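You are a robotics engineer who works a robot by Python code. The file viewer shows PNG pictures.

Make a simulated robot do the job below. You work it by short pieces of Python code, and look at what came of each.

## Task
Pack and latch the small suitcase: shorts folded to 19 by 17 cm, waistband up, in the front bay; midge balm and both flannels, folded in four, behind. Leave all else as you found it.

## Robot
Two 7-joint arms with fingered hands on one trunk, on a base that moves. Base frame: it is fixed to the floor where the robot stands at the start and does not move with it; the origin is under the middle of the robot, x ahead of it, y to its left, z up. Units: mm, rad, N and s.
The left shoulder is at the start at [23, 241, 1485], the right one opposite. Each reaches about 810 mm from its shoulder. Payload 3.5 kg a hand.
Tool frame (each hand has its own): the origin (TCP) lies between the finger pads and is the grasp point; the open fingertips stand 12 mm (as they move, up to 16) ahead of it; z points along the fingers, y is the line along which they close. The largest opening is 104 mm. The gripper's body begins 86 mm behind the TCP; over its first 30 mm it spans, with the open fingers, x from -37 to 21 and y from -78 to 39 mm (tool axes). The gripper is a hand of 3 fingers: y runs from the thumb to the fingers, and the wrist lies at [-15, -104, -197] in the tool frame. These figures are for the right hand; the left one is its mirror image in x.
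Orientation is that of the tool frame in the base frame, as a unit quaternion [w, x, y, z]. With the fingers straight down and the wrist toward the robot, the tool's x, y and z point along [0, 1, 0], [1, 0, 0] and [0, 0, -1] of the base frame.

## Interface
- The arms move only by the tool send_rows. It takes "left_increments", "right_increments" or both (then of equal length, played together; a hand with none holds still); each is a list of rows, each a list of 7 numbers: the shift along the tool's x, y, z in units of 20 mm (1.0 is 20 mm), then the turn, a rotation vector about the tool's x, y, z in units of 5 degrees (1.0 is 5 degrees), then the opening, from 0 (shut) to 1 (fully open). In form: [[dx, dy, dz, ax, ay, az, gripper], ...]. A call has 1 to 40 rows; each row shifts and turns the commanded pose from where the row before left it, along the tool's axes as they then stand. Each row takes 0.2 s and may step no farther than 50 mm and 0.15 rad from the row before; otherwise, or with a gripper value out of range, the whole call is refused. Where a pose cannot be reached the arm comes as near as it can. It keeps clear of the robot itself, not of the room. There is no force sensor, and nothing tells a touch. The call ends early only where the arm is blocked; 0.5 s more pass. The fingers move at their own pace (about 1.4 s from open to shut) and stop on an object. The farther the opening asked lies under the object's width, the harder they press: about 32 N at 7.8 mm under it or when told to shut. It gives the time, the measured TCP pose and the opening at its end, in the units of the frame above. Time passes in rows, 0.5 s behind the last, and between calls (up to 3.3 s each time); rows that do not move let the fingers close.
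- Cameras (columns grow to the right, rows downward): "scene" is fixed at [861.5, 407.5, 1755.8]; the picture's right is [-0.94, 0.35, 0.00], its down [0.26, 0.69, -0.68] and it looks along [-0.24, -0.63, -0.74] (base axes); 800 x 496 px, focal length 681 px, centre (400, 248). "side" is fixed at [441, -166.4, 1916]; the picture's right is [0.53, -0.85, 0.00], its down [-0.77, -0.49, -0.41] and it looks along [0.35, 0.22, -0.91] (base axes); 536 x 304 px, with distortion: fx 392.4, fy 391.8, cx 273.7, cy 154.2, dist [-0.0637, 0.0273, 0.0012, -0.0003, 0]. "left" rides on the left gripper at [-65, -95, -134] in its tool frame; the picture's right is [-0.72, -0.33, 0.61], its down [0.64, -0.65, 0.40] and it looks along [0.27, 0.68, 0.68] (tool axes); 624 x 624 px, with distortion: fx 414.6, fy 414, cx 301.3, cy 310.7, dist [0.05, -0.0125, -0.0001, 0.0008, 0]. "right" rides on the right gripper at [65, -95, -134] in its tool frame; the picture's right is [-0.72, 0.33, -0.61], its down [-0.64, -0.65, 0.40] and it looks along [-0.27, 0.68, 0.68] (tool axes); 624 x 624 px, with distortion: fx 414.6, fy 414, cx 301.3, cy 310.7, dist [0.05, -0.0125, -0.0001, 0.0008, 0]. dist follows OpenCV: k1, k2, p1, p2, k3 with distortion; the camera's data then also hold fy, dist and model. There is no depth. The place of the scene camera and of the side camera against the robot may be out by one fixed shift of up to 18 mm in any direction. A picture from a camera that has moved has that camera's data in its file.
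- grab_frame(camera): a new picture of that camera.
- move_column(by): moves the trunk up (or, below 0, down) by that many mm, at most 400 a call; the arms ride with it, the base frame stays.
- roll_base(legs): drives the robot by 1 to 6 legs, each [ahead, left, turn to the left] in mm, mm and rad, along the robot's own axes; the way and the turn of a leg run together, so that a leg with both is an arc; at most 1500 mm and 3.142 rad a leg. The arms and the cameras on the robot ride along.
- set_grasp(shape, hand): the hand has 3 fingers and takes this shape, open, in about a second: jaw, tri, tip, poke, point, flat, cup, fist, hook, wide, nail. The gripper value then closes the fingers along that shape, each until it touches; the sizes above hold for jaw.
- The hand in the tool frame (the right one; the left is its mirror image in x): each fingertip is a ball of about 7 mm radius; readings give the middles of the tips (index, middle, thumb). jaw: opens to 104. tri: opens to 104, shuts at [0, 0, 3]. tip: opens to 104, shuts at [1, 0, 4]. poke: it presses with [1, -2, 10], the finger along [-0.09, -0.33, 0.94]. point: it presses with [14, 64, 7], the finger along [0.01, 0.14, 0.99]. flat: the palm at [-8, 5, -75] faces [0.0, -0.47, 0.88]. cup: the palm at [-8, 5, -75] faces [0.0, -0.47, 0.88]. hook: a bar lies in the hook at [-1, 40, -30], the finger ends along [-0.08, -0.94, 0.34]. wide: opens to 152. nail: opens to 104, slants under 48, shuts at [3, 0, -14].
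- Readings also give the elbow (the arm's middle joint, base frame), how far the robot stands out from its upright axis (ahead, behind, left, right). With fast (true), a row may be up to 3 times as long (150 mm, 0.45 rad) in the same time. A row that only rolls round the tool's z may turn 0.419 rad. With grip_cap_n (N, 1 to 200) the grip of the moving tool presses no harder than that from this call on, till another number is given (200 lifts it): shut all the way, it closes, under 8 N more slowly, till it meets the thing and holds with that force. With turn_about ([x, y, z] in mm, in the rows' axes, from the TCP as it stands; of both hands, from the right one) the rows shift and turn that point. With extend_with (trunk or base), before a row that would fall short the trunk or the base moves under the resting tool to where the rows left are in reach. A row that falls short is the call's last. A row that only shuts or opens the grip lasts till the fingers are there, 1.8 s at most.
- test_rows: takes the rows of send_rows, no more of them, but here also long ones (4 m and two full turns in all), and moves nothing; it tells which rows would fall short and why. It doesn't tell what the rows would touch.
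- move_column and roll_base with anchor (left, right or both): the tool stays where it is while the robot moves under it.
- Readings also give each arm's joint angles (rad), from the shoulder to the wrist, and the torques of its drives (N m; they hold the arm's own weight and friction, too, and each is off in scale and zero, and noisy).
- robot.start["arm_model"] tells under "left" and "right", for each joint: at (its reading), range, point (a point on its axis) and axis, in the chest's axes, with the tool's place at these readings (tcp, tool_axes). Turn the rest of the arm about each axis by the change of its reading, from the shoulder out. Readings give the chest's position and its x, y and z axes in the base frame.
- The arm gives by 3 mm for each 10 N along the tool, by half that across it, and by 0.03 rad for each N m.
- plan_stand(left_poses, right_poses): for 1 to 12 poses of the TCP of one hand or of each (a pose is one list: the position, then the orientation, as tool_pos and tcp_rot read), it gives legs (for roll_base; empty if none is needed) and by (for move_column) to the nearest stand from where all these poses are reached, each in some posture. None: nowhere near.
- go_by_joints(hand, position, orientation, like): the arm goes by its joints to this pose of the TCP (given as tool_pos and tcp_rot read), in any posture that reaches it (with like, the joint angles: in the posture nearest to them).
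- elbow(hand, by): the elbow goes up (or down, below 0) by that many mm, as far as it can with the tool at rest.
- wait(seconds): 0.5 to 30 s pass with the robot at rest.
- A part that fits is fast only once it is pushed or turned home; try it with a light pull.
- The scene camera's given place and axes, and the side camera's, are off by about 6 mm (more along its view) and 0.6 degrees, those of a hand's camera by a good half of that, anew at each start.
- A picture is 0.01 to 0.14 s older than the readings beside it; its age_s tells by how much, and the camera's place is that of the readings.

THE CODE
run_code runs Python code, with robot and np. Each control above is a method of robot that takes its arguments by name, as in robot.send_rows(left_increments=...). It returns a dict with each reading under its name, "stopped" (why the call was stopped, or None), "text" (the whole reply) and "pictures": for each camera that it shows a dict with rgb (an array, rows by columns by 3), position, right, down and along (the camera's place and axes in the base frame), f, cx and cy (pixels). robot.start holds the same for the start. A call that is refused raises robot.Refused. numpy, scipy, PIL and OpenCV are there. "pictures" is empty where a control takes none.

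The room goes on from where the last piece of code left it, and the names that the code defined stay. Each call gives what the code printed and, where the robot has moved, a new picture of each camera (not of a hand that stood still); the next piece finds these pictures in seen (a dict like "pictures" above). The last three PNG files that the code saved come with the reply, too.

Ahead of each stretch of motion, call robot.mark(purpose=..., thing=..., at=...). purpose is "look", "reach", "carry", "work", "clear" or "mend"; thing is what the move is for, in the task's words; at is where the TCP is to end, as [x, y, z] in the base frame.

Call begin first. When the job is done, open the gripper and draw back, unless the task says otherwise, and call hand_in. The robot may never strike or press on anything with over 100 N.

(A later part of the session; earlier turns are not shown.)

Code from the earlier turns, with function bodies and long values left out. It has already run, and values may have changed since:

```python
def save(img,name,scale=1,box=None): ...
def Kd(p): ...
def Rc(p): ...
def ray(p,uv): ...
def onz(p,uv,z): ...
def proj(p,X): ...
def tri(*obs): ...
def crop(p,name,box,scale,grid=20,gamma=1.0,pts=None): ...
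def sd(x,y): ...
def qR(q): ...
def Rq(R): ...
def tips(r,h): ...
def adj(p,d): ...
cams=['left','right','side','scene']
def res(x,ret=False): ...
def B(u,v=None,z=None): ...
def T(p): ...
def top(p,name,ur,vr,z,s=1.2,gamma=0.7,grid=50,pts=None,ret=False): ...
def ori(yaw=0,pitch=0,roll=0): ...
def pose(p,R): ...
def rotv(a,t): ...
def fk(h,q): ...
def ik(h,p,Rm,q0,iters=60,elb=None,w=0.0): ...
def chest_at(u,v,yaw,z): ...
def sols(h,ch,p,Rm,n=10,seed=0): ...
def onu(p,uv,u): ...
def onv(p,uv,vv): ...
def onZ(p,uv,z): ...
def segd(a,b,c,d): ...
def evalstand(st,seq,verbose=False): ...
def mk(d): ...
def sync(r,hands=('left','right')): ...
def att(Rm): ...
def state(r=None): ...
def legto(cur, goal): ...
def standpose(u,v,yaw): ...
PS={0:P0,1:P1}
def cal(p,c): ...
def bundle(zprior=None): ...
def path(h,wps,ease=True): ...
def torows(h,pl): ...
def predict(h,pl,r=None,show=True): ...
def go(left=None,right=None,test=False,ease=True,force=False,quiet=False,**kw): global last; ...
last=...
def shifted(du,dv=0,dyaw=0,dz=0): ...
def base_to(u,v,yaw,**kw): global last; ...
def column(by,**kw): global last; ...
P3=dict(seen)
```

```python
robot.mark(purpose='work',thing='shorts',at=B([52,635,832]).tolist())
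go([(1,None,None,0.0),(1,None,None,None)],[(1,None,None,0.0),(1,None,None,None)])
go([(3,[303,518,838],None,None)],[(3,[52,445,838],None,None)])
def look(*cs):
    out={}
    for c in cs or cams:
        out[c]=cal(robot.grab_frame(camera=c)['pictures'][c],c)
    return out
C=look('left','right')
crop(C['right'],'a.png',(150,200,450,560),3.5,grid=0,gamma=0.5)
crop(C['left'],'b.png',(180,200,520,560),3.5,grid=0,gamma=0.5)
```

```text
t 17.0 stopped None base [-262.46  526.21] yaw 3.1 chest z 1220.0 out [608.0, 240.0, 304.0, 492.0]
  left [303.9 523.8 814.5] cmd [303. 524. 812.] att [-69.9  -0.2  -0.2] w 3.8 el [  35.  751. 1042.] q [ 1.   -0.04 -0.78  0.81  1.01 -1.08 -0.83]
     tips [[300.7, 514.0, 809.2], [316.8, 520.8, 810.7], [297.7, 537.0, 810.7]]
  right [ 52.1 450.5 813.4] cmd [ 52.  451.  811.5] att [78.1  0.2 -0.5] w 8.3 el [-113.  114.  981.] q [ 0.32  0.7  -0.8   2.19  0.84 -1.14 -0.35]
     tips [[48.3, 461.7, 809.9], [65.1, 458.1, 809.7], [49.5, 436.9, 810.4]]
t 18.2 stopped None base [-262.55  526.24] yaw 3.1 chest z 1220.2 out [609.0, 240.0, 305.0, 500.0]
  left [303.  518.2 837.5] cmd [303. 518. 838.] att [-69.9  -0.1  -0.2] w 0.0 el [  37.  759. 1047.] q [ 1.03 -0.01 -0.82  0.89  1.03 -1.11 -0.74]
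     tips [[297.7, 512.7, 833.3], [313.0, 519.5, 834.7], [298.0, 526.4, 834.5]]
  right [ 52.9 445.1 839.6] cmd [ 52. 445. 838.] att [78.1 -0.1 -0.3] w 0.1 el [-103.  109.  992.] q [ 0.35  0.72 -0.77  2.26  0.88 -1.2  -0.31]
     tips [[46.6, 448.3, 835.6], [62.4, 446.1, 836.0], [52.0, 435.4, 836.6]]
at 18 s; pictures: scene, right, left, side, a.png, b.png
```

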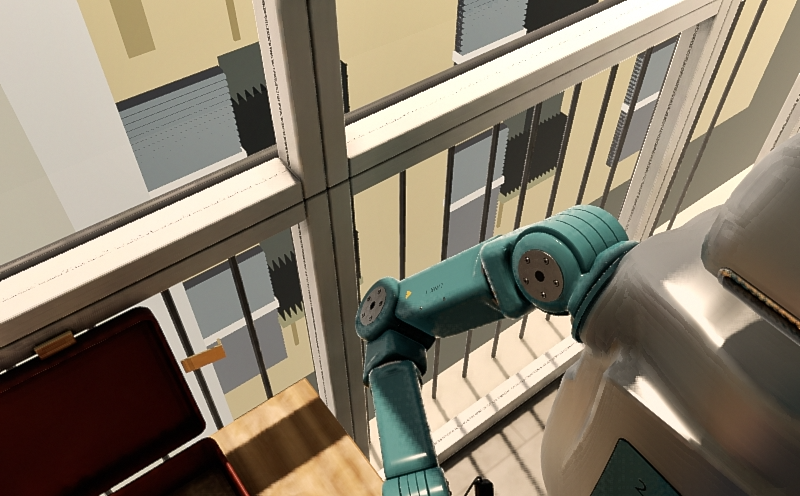

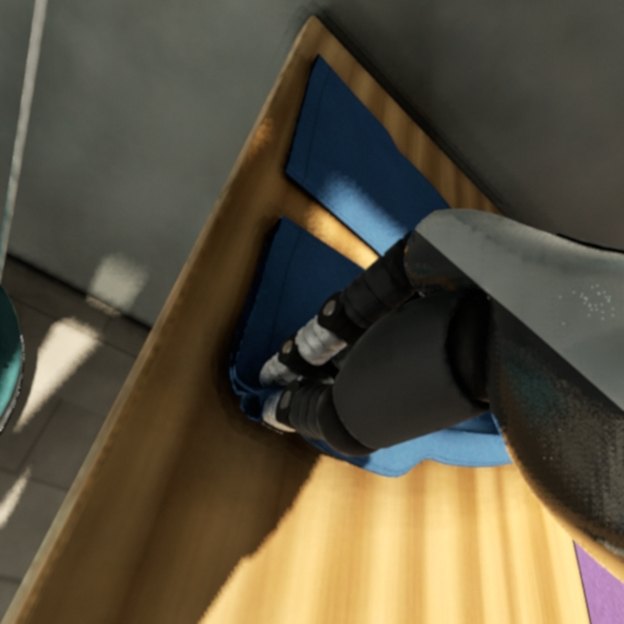

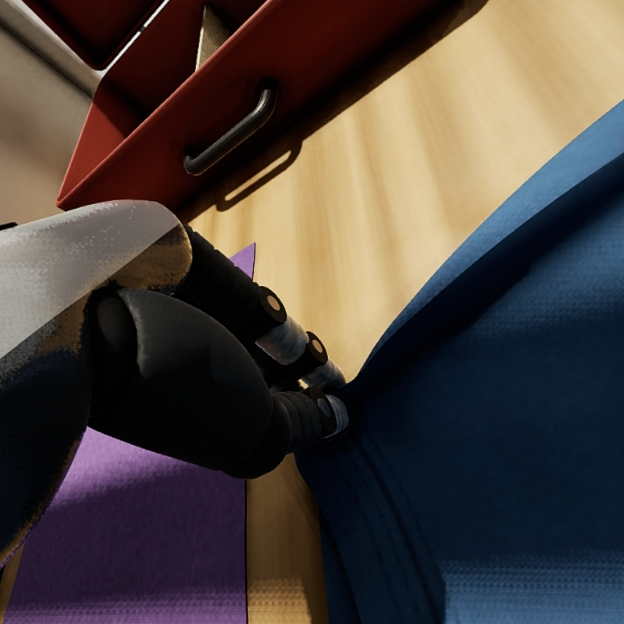

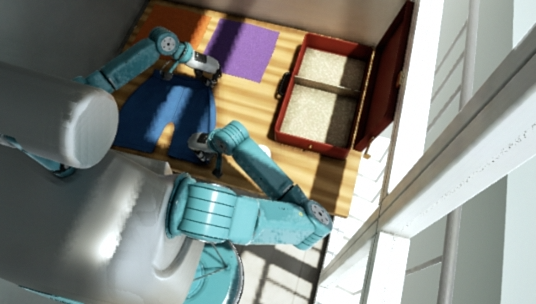

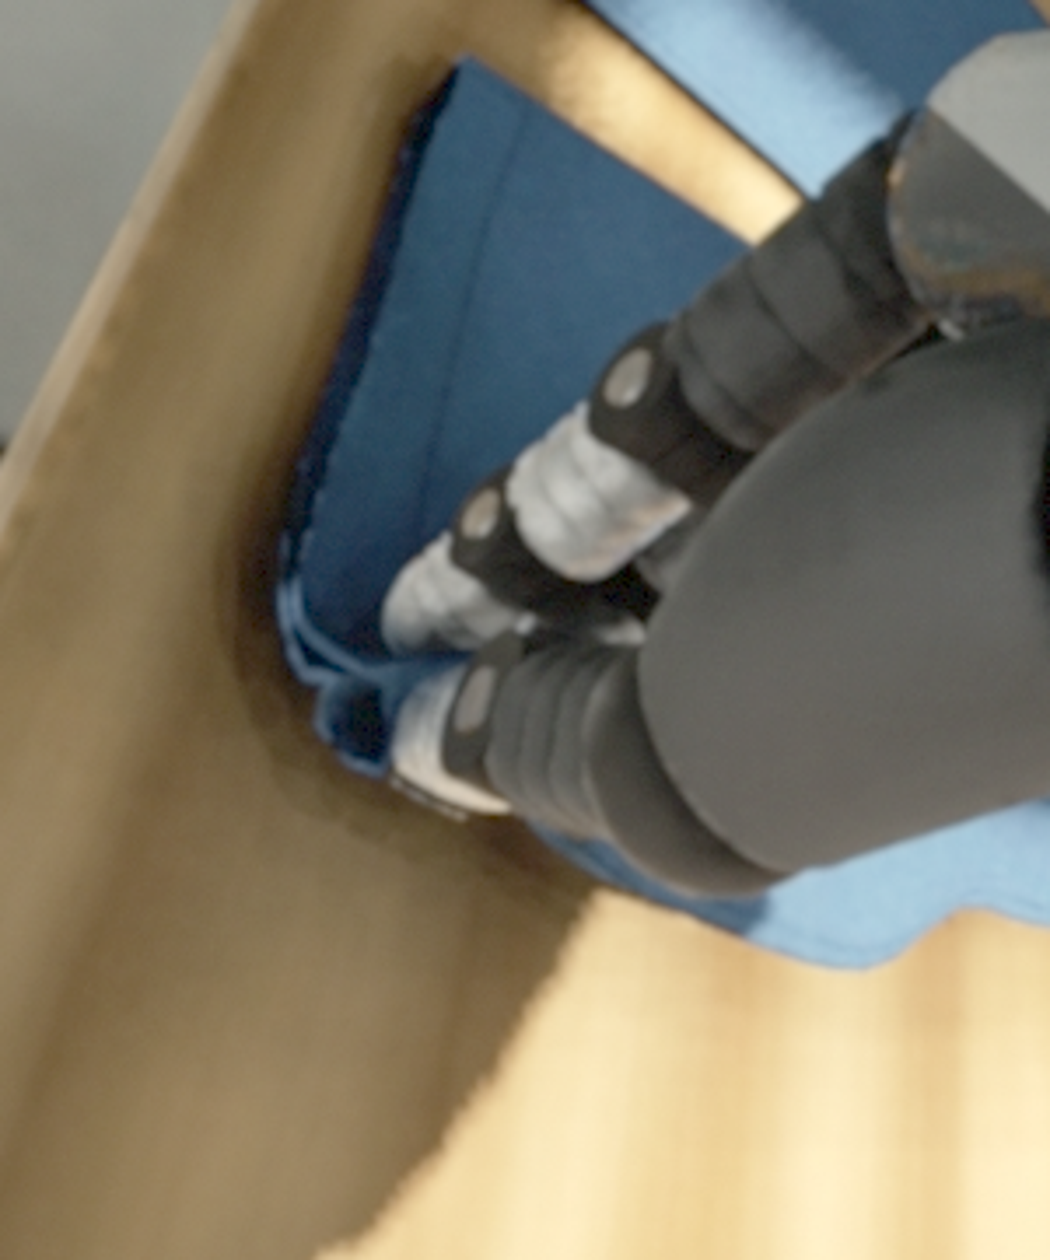

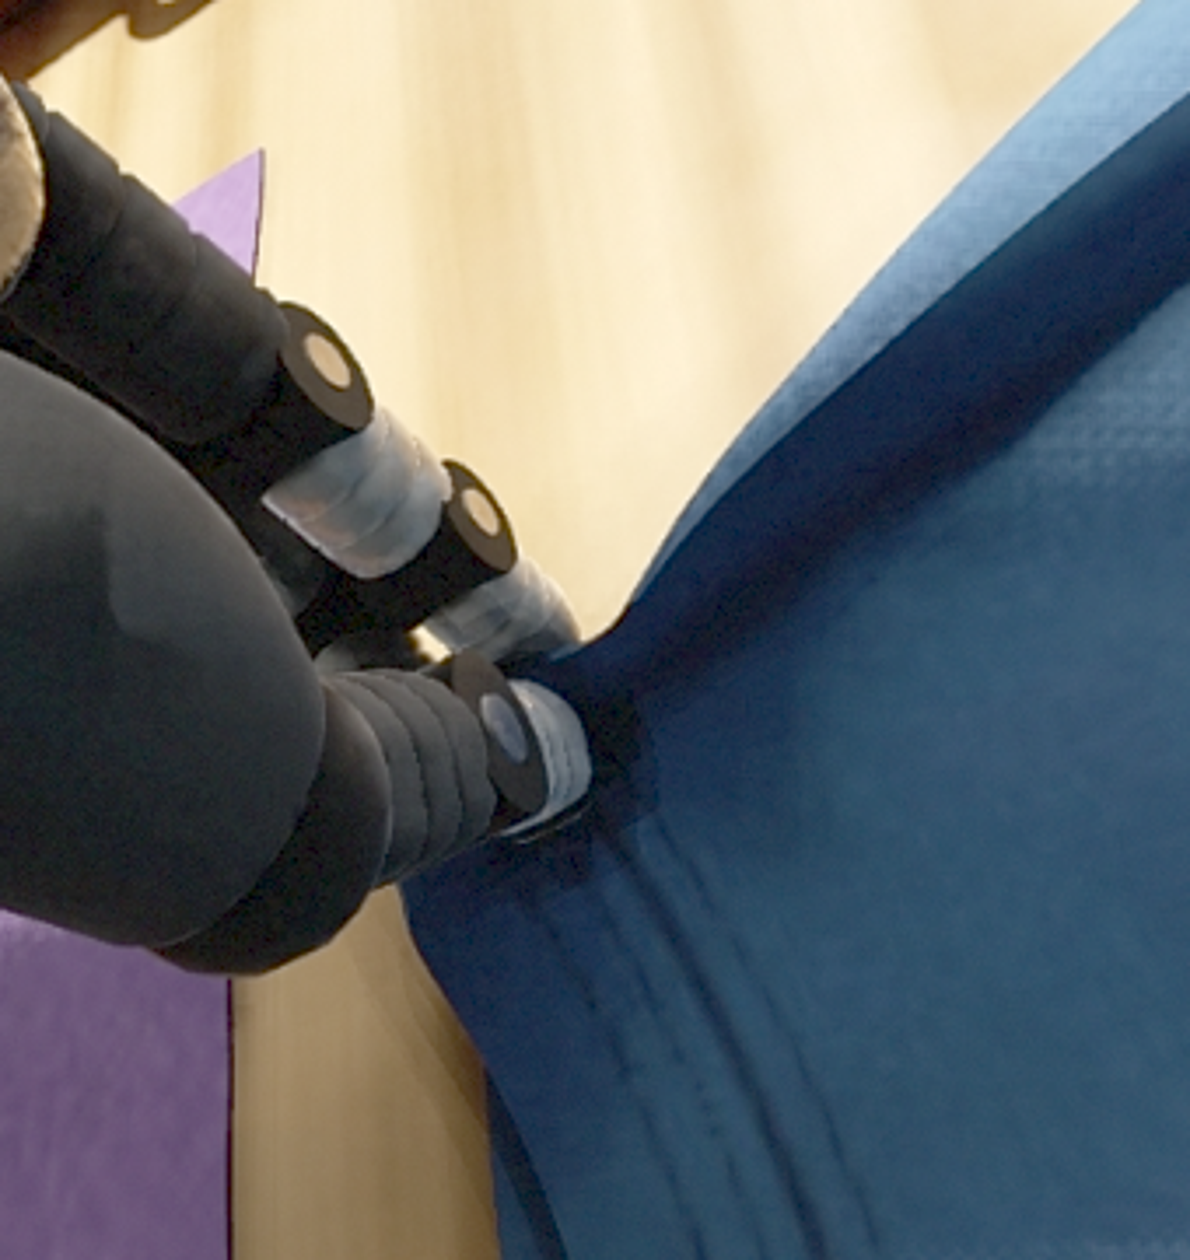

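```python
ZT=802.5
go([(4,[303,480,840],(-68,0),None)],[(4,[54,407,842],None,None)])
C=look('left','right','side')
top(C['right'],'a.png',(-30,380),(340,900),ZT+5,s=2.2)
top(C['side'],'b.png',(-30,380),(340,900),ZT+5,s=2.2)
```

```text
t 19.5 stopped None base [-262.46  526.21] yaw 3.1 chest z 1219.8 out [606.0, 240.0, 301.0, 531.0]
  left [304.7 481.1 841.3] cmd [303. 480. 840.] att [-68.    0.1  -0.1] w 0.0 el [  48.  738. 1065.] q [ 1.11 -0.07 -1.01  0.81  1.13 -0.99 -0.63]
     tips [[299.6, 475.4, 837.1], [314.7, 482.7, 838.5], [299.5, 489.1, 838.3]]
  right [ 54.  407.  842.6] cmd [ 54. 407. 842.] att [78.  -0.  -0.3] w 0.1 el [-116.   76. 1014.] q [ 0.3   0.86 -0.7   2.29  0.99 -1.13 -0.38]
     tips [[47.8, 410.2, 838.6], [63.5, 408.0, 839.1], [53.1, 397.3, 839.6]]
at 20 s; pictures: scene, right, left, side, a.png, b.png
```

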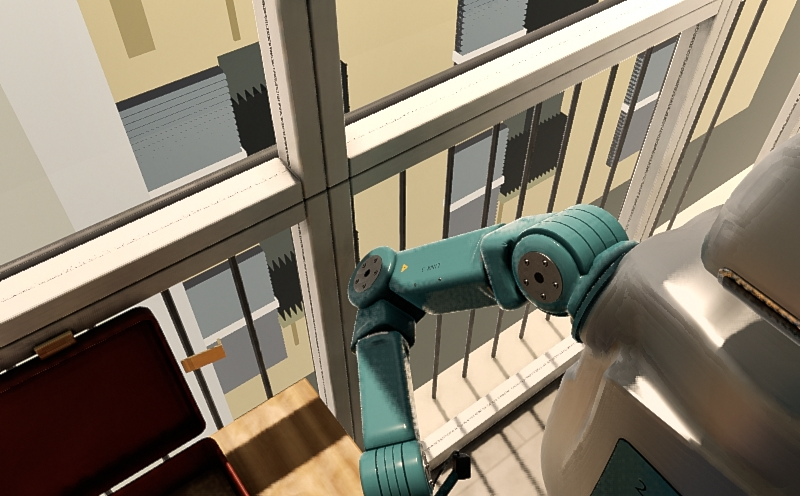

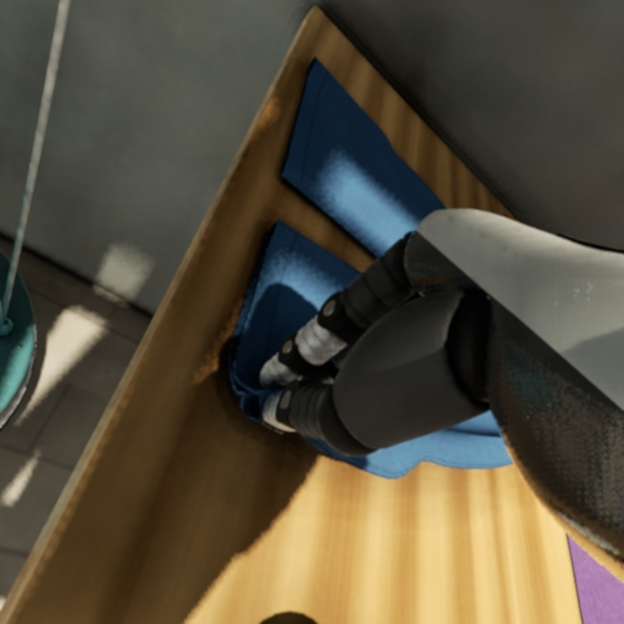

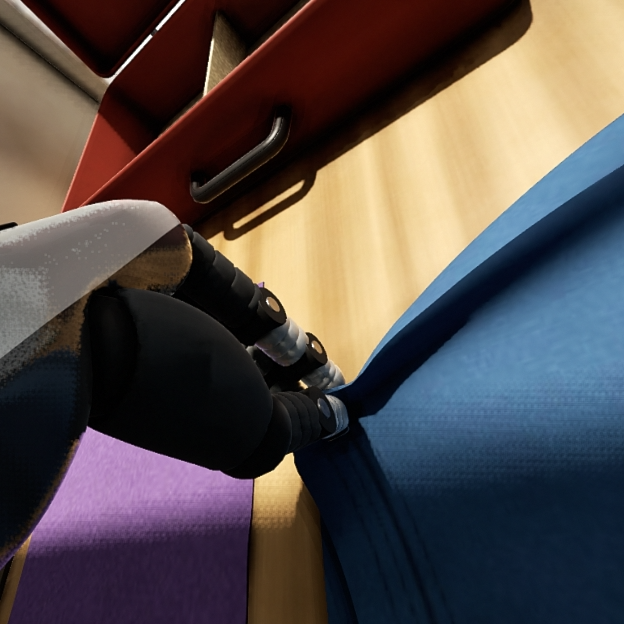

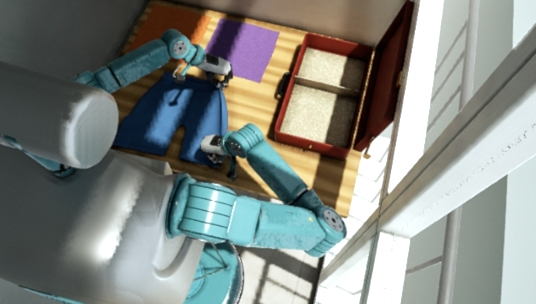

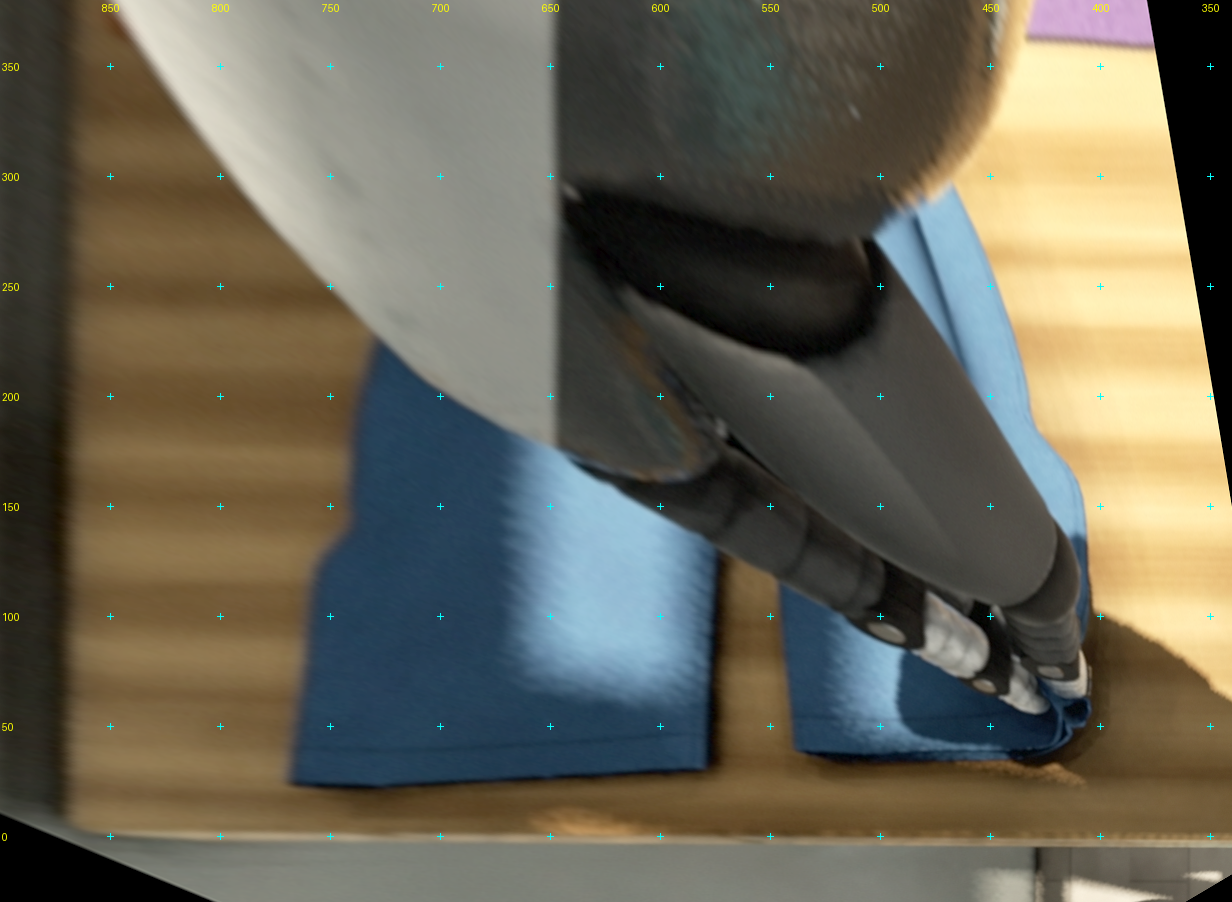

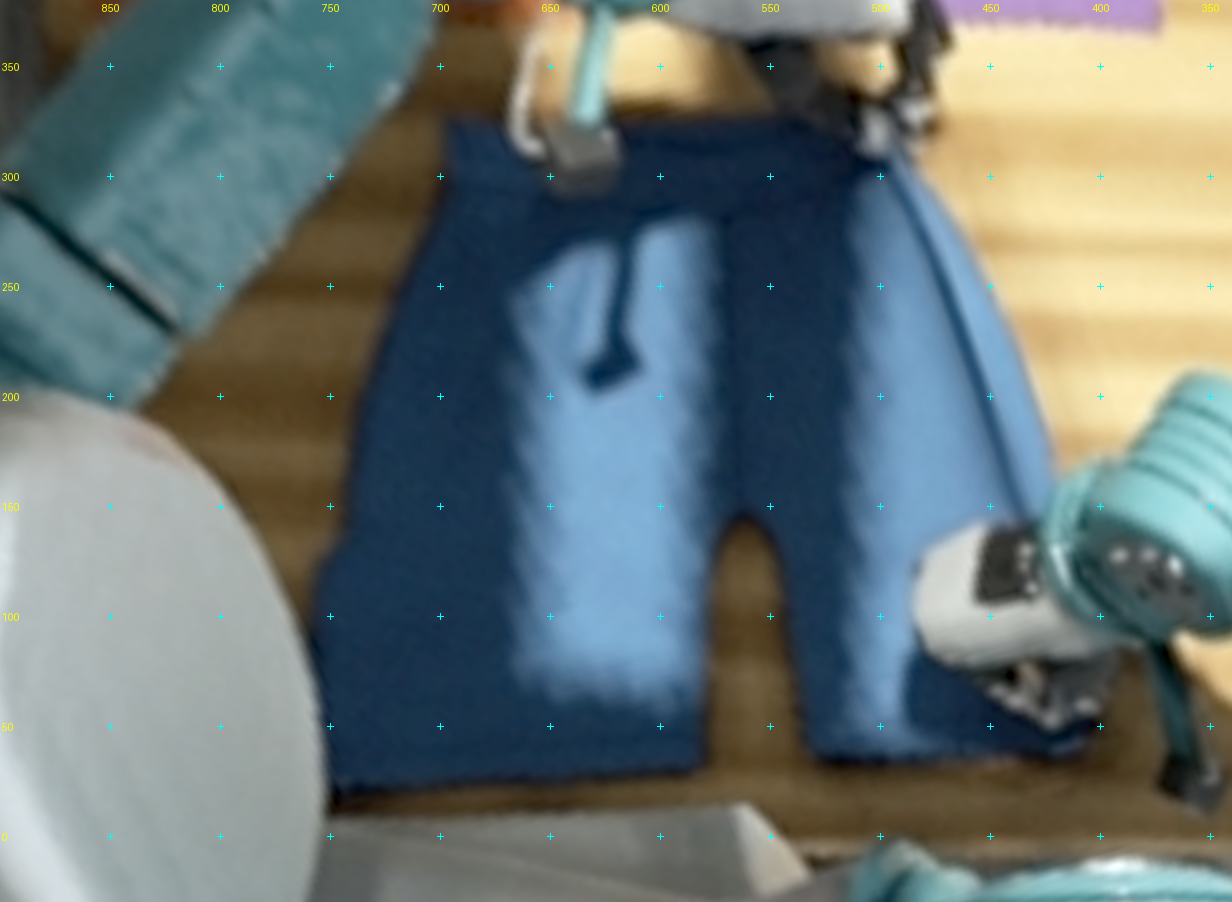

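```python
robot.mark(purpose='work',thing='shorts',at=B([52,598,834]).tolist())
wr=[(3,[55,435,887],(80,0),None),(3,[55,497,911],(83,-6),None),(3,[53,560,890],(86,-16),None),(4,[50,598,836],(88,-27),None)]
wl=[(3,[303,492,850],(-70,3),None),(3,[303,511,856],(-73,10),None),(3,[302,533,850],(-77,19),None),(4,[301,548,835],(-80,28),None)]
go(wl,wr)
C=look('left','right','side')
top(C['side'],'b.png',(-30,380),(340,900),ZT+8,s=2.2)
```

```text
t 22.7 stopped None base [-262.46  526.21] yaw 3.1 chest z 1220.0 out [599.0, 240.0, 334.0, 299.0]
  left [302.1 549.  834.6] cmd [301. 548. 835.] att [-80.1  28.1   0.2] w 0.0 el [  21.  802. 1026.] q [ 0.93  0.13 -0.7   0.75  1.73 -1.07 -1.51]
     tips [[296.7, 543.6, 832.4], [312.4, 547.5, 833.2], [299.1, 555.5, 827.5]]
  right [ 51.4 596.8 835. ] cmd [ 50. 598. 836.] att [ 87.7 -27.   -0.3] w 0.1 el [  28.  317. 1010.] q [ 0.91  0.03 -1.33  1.7   0.8  -1.64 -0.01]
     tips [[44.6, 596.8, 830.6], [60.6, 597.4, 830.5], [52.1, 586.7, 836.7]]
at 23 s; pictures: scene, right, left, side, b.png
```

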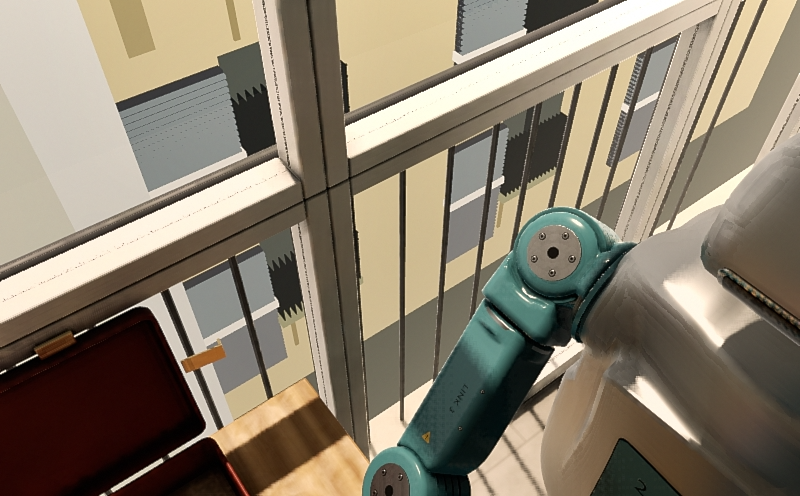

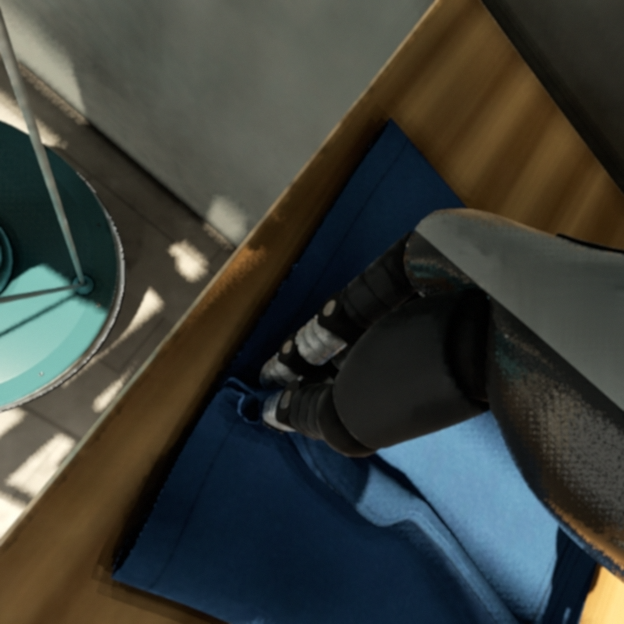

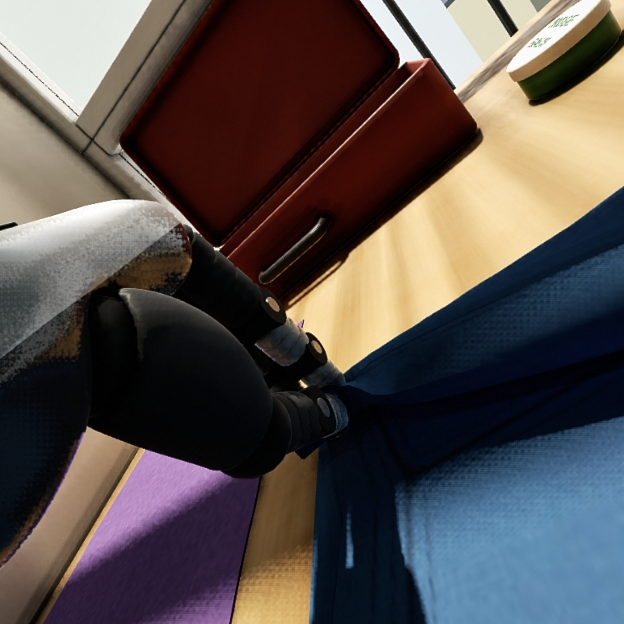

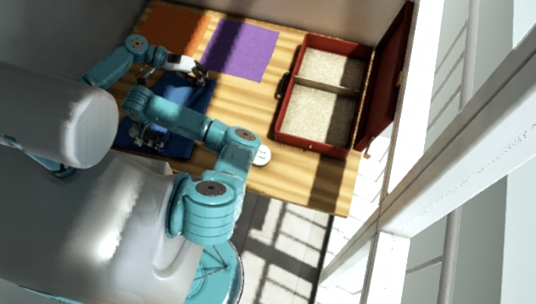

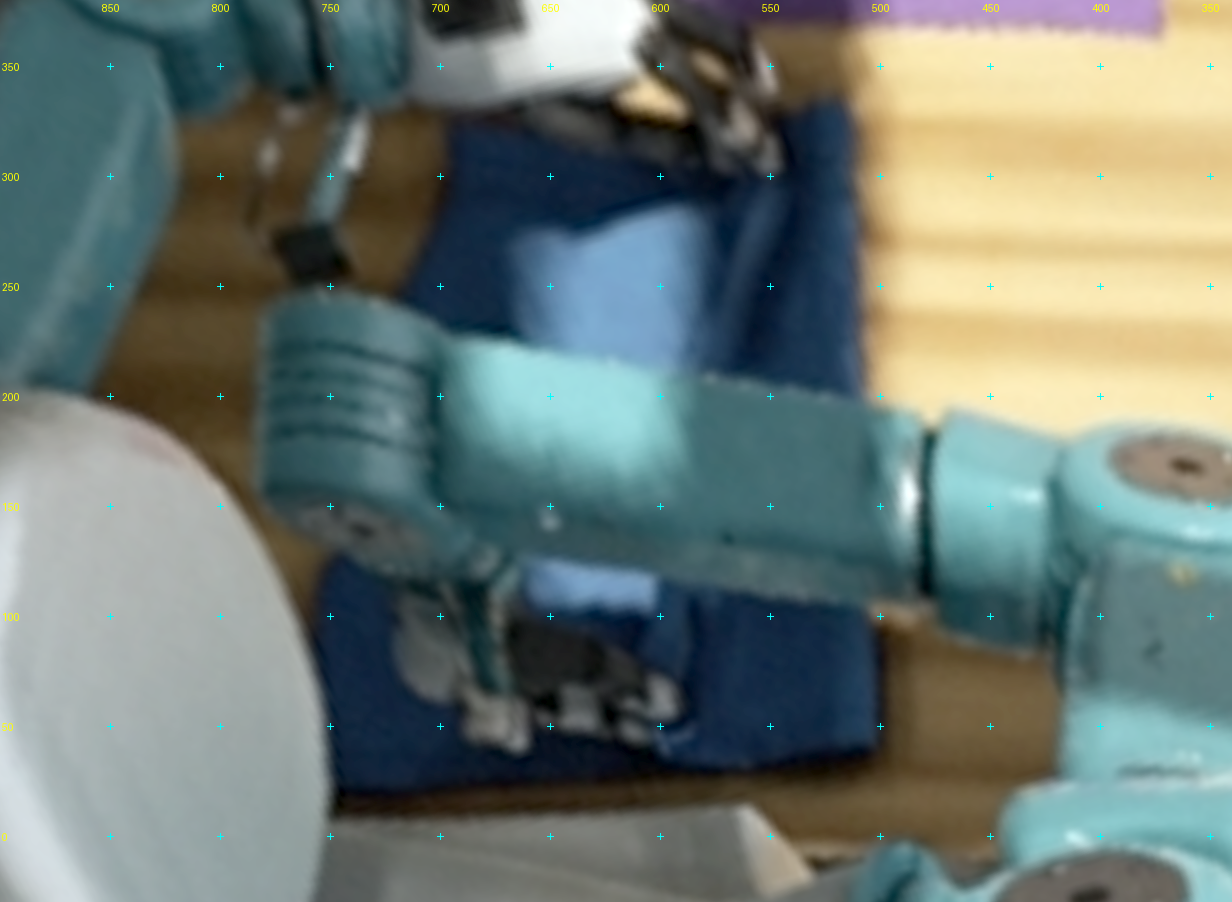

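```python
crop(C['right'],'a.png',(90,300,624,624),2.7,grid=0,gamma=0.5)
crop(C['left'],'b.png',(260,170,624,624),2.7,grid=0,gamma=0.45)
top(C['right'],'c.png',(-30,380),(440,800),ZT+12,s=2.6,gamma=0.5)
```

```text
at 23 s; pictures: a.png, b.png, c.png
```

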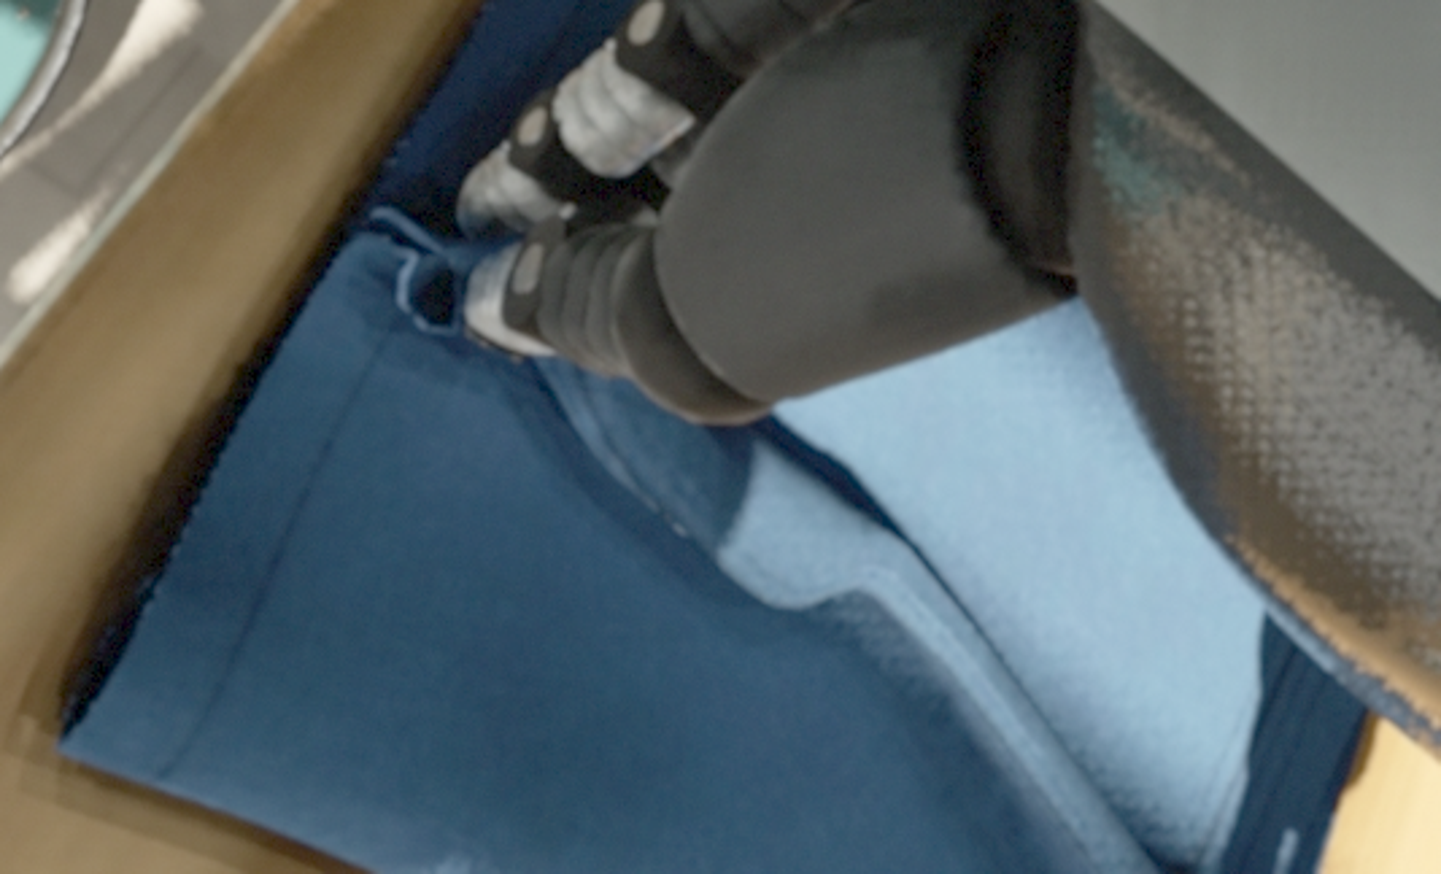

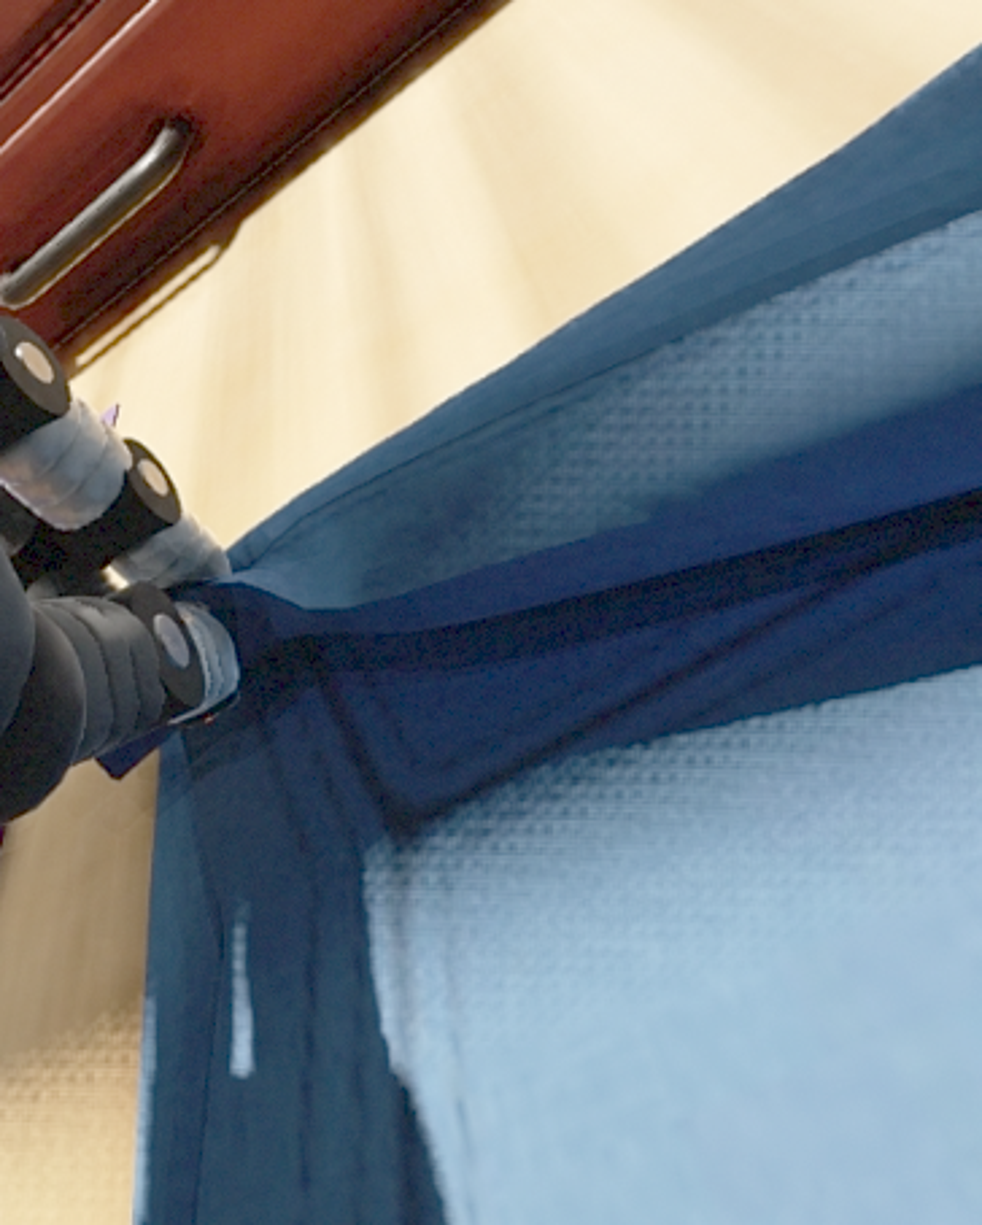

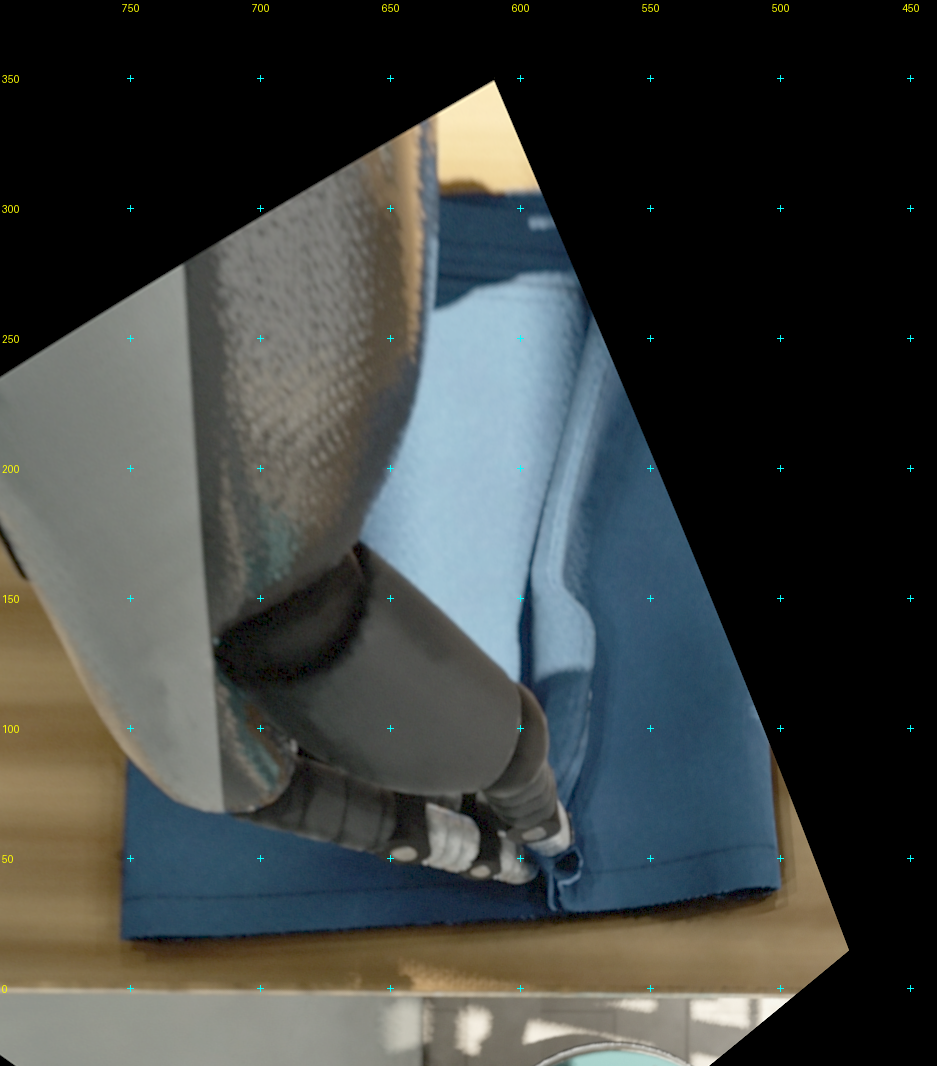

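```python
robot.mark(purpose='clear',thing='shorts',at=B([60,665,890]).tolist())
wr=[(2,[50,599,828],(88,-30),None),(2,[50,602,828],None,0.2),(1,[50,606,828],None,None),(3,[50,638,830],(87,-27),None),(4,[60,670,890],(80,-5),0.43)]
wl=[(2,[301,549,827],(-80,30),None),(2,[301,552,827],None,0.2),(1,[301,555,827],None,None),(3,[301,582,830],(-78,24),None),(4,[325,605,915],(-65,0),0.43)]
go(wl,wr)
C=look('left','right','side')
top(C['side'],'b.png',(-30,380),(440,900),ZT+8,s=2.4)
top(C['right'],'c.png',(-30,380),(440,900),ZT+8,s=2.4,gamma=0.5)
top(C['left'],'a.png',(-30,380),(440,900),ZT+8,s=2.4,gamma=0.5)
```

```text
Traceback (most recent call last):
  File "code31", line 5, in <module>
    go(wl,wr)
    ~~^^^^^^^
  File "code16", line 41, in go
    args={h+'_increments':torows(h,pl) for h,pl in pls.items()}
                          ~~~~~~^^^^^^
  File "code16", line 25, in torows
    assert np.linalg.norm(d)<49.9 and np.linalg.norm(a)<0.1495,(h,len(rows),np.linalg.norm(d),np.linalg.norm(a))
           ^^^^^^^^^^^^^^^^^^^^^^^^^^^^^^^^^^^^^^^^^^^^^^^^^^^
AssertionError: ('left', 8, np.float64(16.62423683756701), np.float64(0.1512680814492673))
at 23 s; pictures: none, as the robot has not moved
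```

```python
wr[-1]=(5,)+wr[-1][1:]; wl[-1]=(5,)+wl[-1][1:]
go(wl,wr)
C=look('left','right','side')
top(C['side'],'b.png',(-30,380),(440,900),ZT+8,s=2.4)
top(C['right'],'c.png',(-30,380),(440,900),ZT+8,s=2.4,gamma=0.5)
top(C['left'],'a.png',(-30,380),(440,900),ZT+8,s=2.4,gamma=0.5)
```

```text
STOPPED time: 25.5
left_tool_pos: [922.5, 456.2, 855.1]
left_tcp_rot: [0.113, 0.949, 0.291, 0.031]
left_width: 35.4
left_shape: jaw
left_fingertips: [[-5.9, 26.8, 3.9], [11.3, 25.8, 4.1], [0.7, -26.2, 2.2]]
left_joint angles: [0.977, 0.281, -0.853, 1.066, 1.47, -1.014, -0.993]
left_joint torques: [12.82, 1.35, 3.83, 3.07, 0.65, 0.36, 0.12]
left_elbow: [578.4, 617.9, 1037.8]
right_tool_pos: [663.4, 443.8, 847.7]
right_tcp_rot: [0.016, -0.089, 0.985, -0.149]
right_width: 38.2
right_shape: jaw
right_fingertips: [[6.3, 25.9, 4.2], [-10.8, 26.9, 4.0], [-0.4, -27.4, 2.9]]
right_joint angles: [1.038, -0.009, -1.436, 1.656, 0.869, -1.395, 0.152]
right_joint torques: [9.47, -4.27, 5.14, 3.45, 0.04, 0.29, 0.06]
right_elbow: [754.9, 139.0, 1039.4]
left joints allow a turn about the tool's z of: [0.524, -1.571]
right joints allow a turn about the tool's z of: [1.571, -1.222]
trunk travel left (down, up): [-314.0, 440.0]
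robot x, y, heading: [395.9, 233.0, 0.342]
stands out: [608.0, 240.0, 380.0, 295.0]
chest position: [436.1, 245.4, 1221.1]
chest axes: [[0.9367, 0.3302, -0.1164], [-0.3324, 0.9431, 0.0006], [0.11, 0.0382, 0.9932]]
stopped in row 12 (left hand): the arm was blocked; the commanded pose is now the measured one
t 25.5 stopped stopped in row 12 (left hand): the arm was blocked; the commanded pose is now the measured one base [-262.46  526.21] yaw 3.1 chest z 1221.1 out [608.0, 240.0, 380.0, 295.0]
  left [305.9 590.7 855.1] cmd [305.9 590.7 855.1] att [-72.4  13.5  -0.4] w 35.4 el [  22.  843. 1038.] q [ 0.98  0.28 -0.85  1.07  1.47 -1.01 -0.99]
     tips [[308.4, 563.2, 857.6], [324.5, 569.2, 857.0], [298.9, 614.7, 846.9]]
  right [ 53.9 652.4 847.7] cmd [ 53.9 652.4 847.7] att [ 83.8 -17.2  -0.3] w 38.2 el [  55.  334. 1039.] q [ 1.04 -0.01 -1.44  1.66  0.87 -1.4   0.15]
     tips [[50.2, 676.4, 836.0], [67.3, 675.6, 836.0], [51.4, 625.4, 853.0]]
at 25 s; pictures: scene, right, left, side, b.png, c.png, a.png
```

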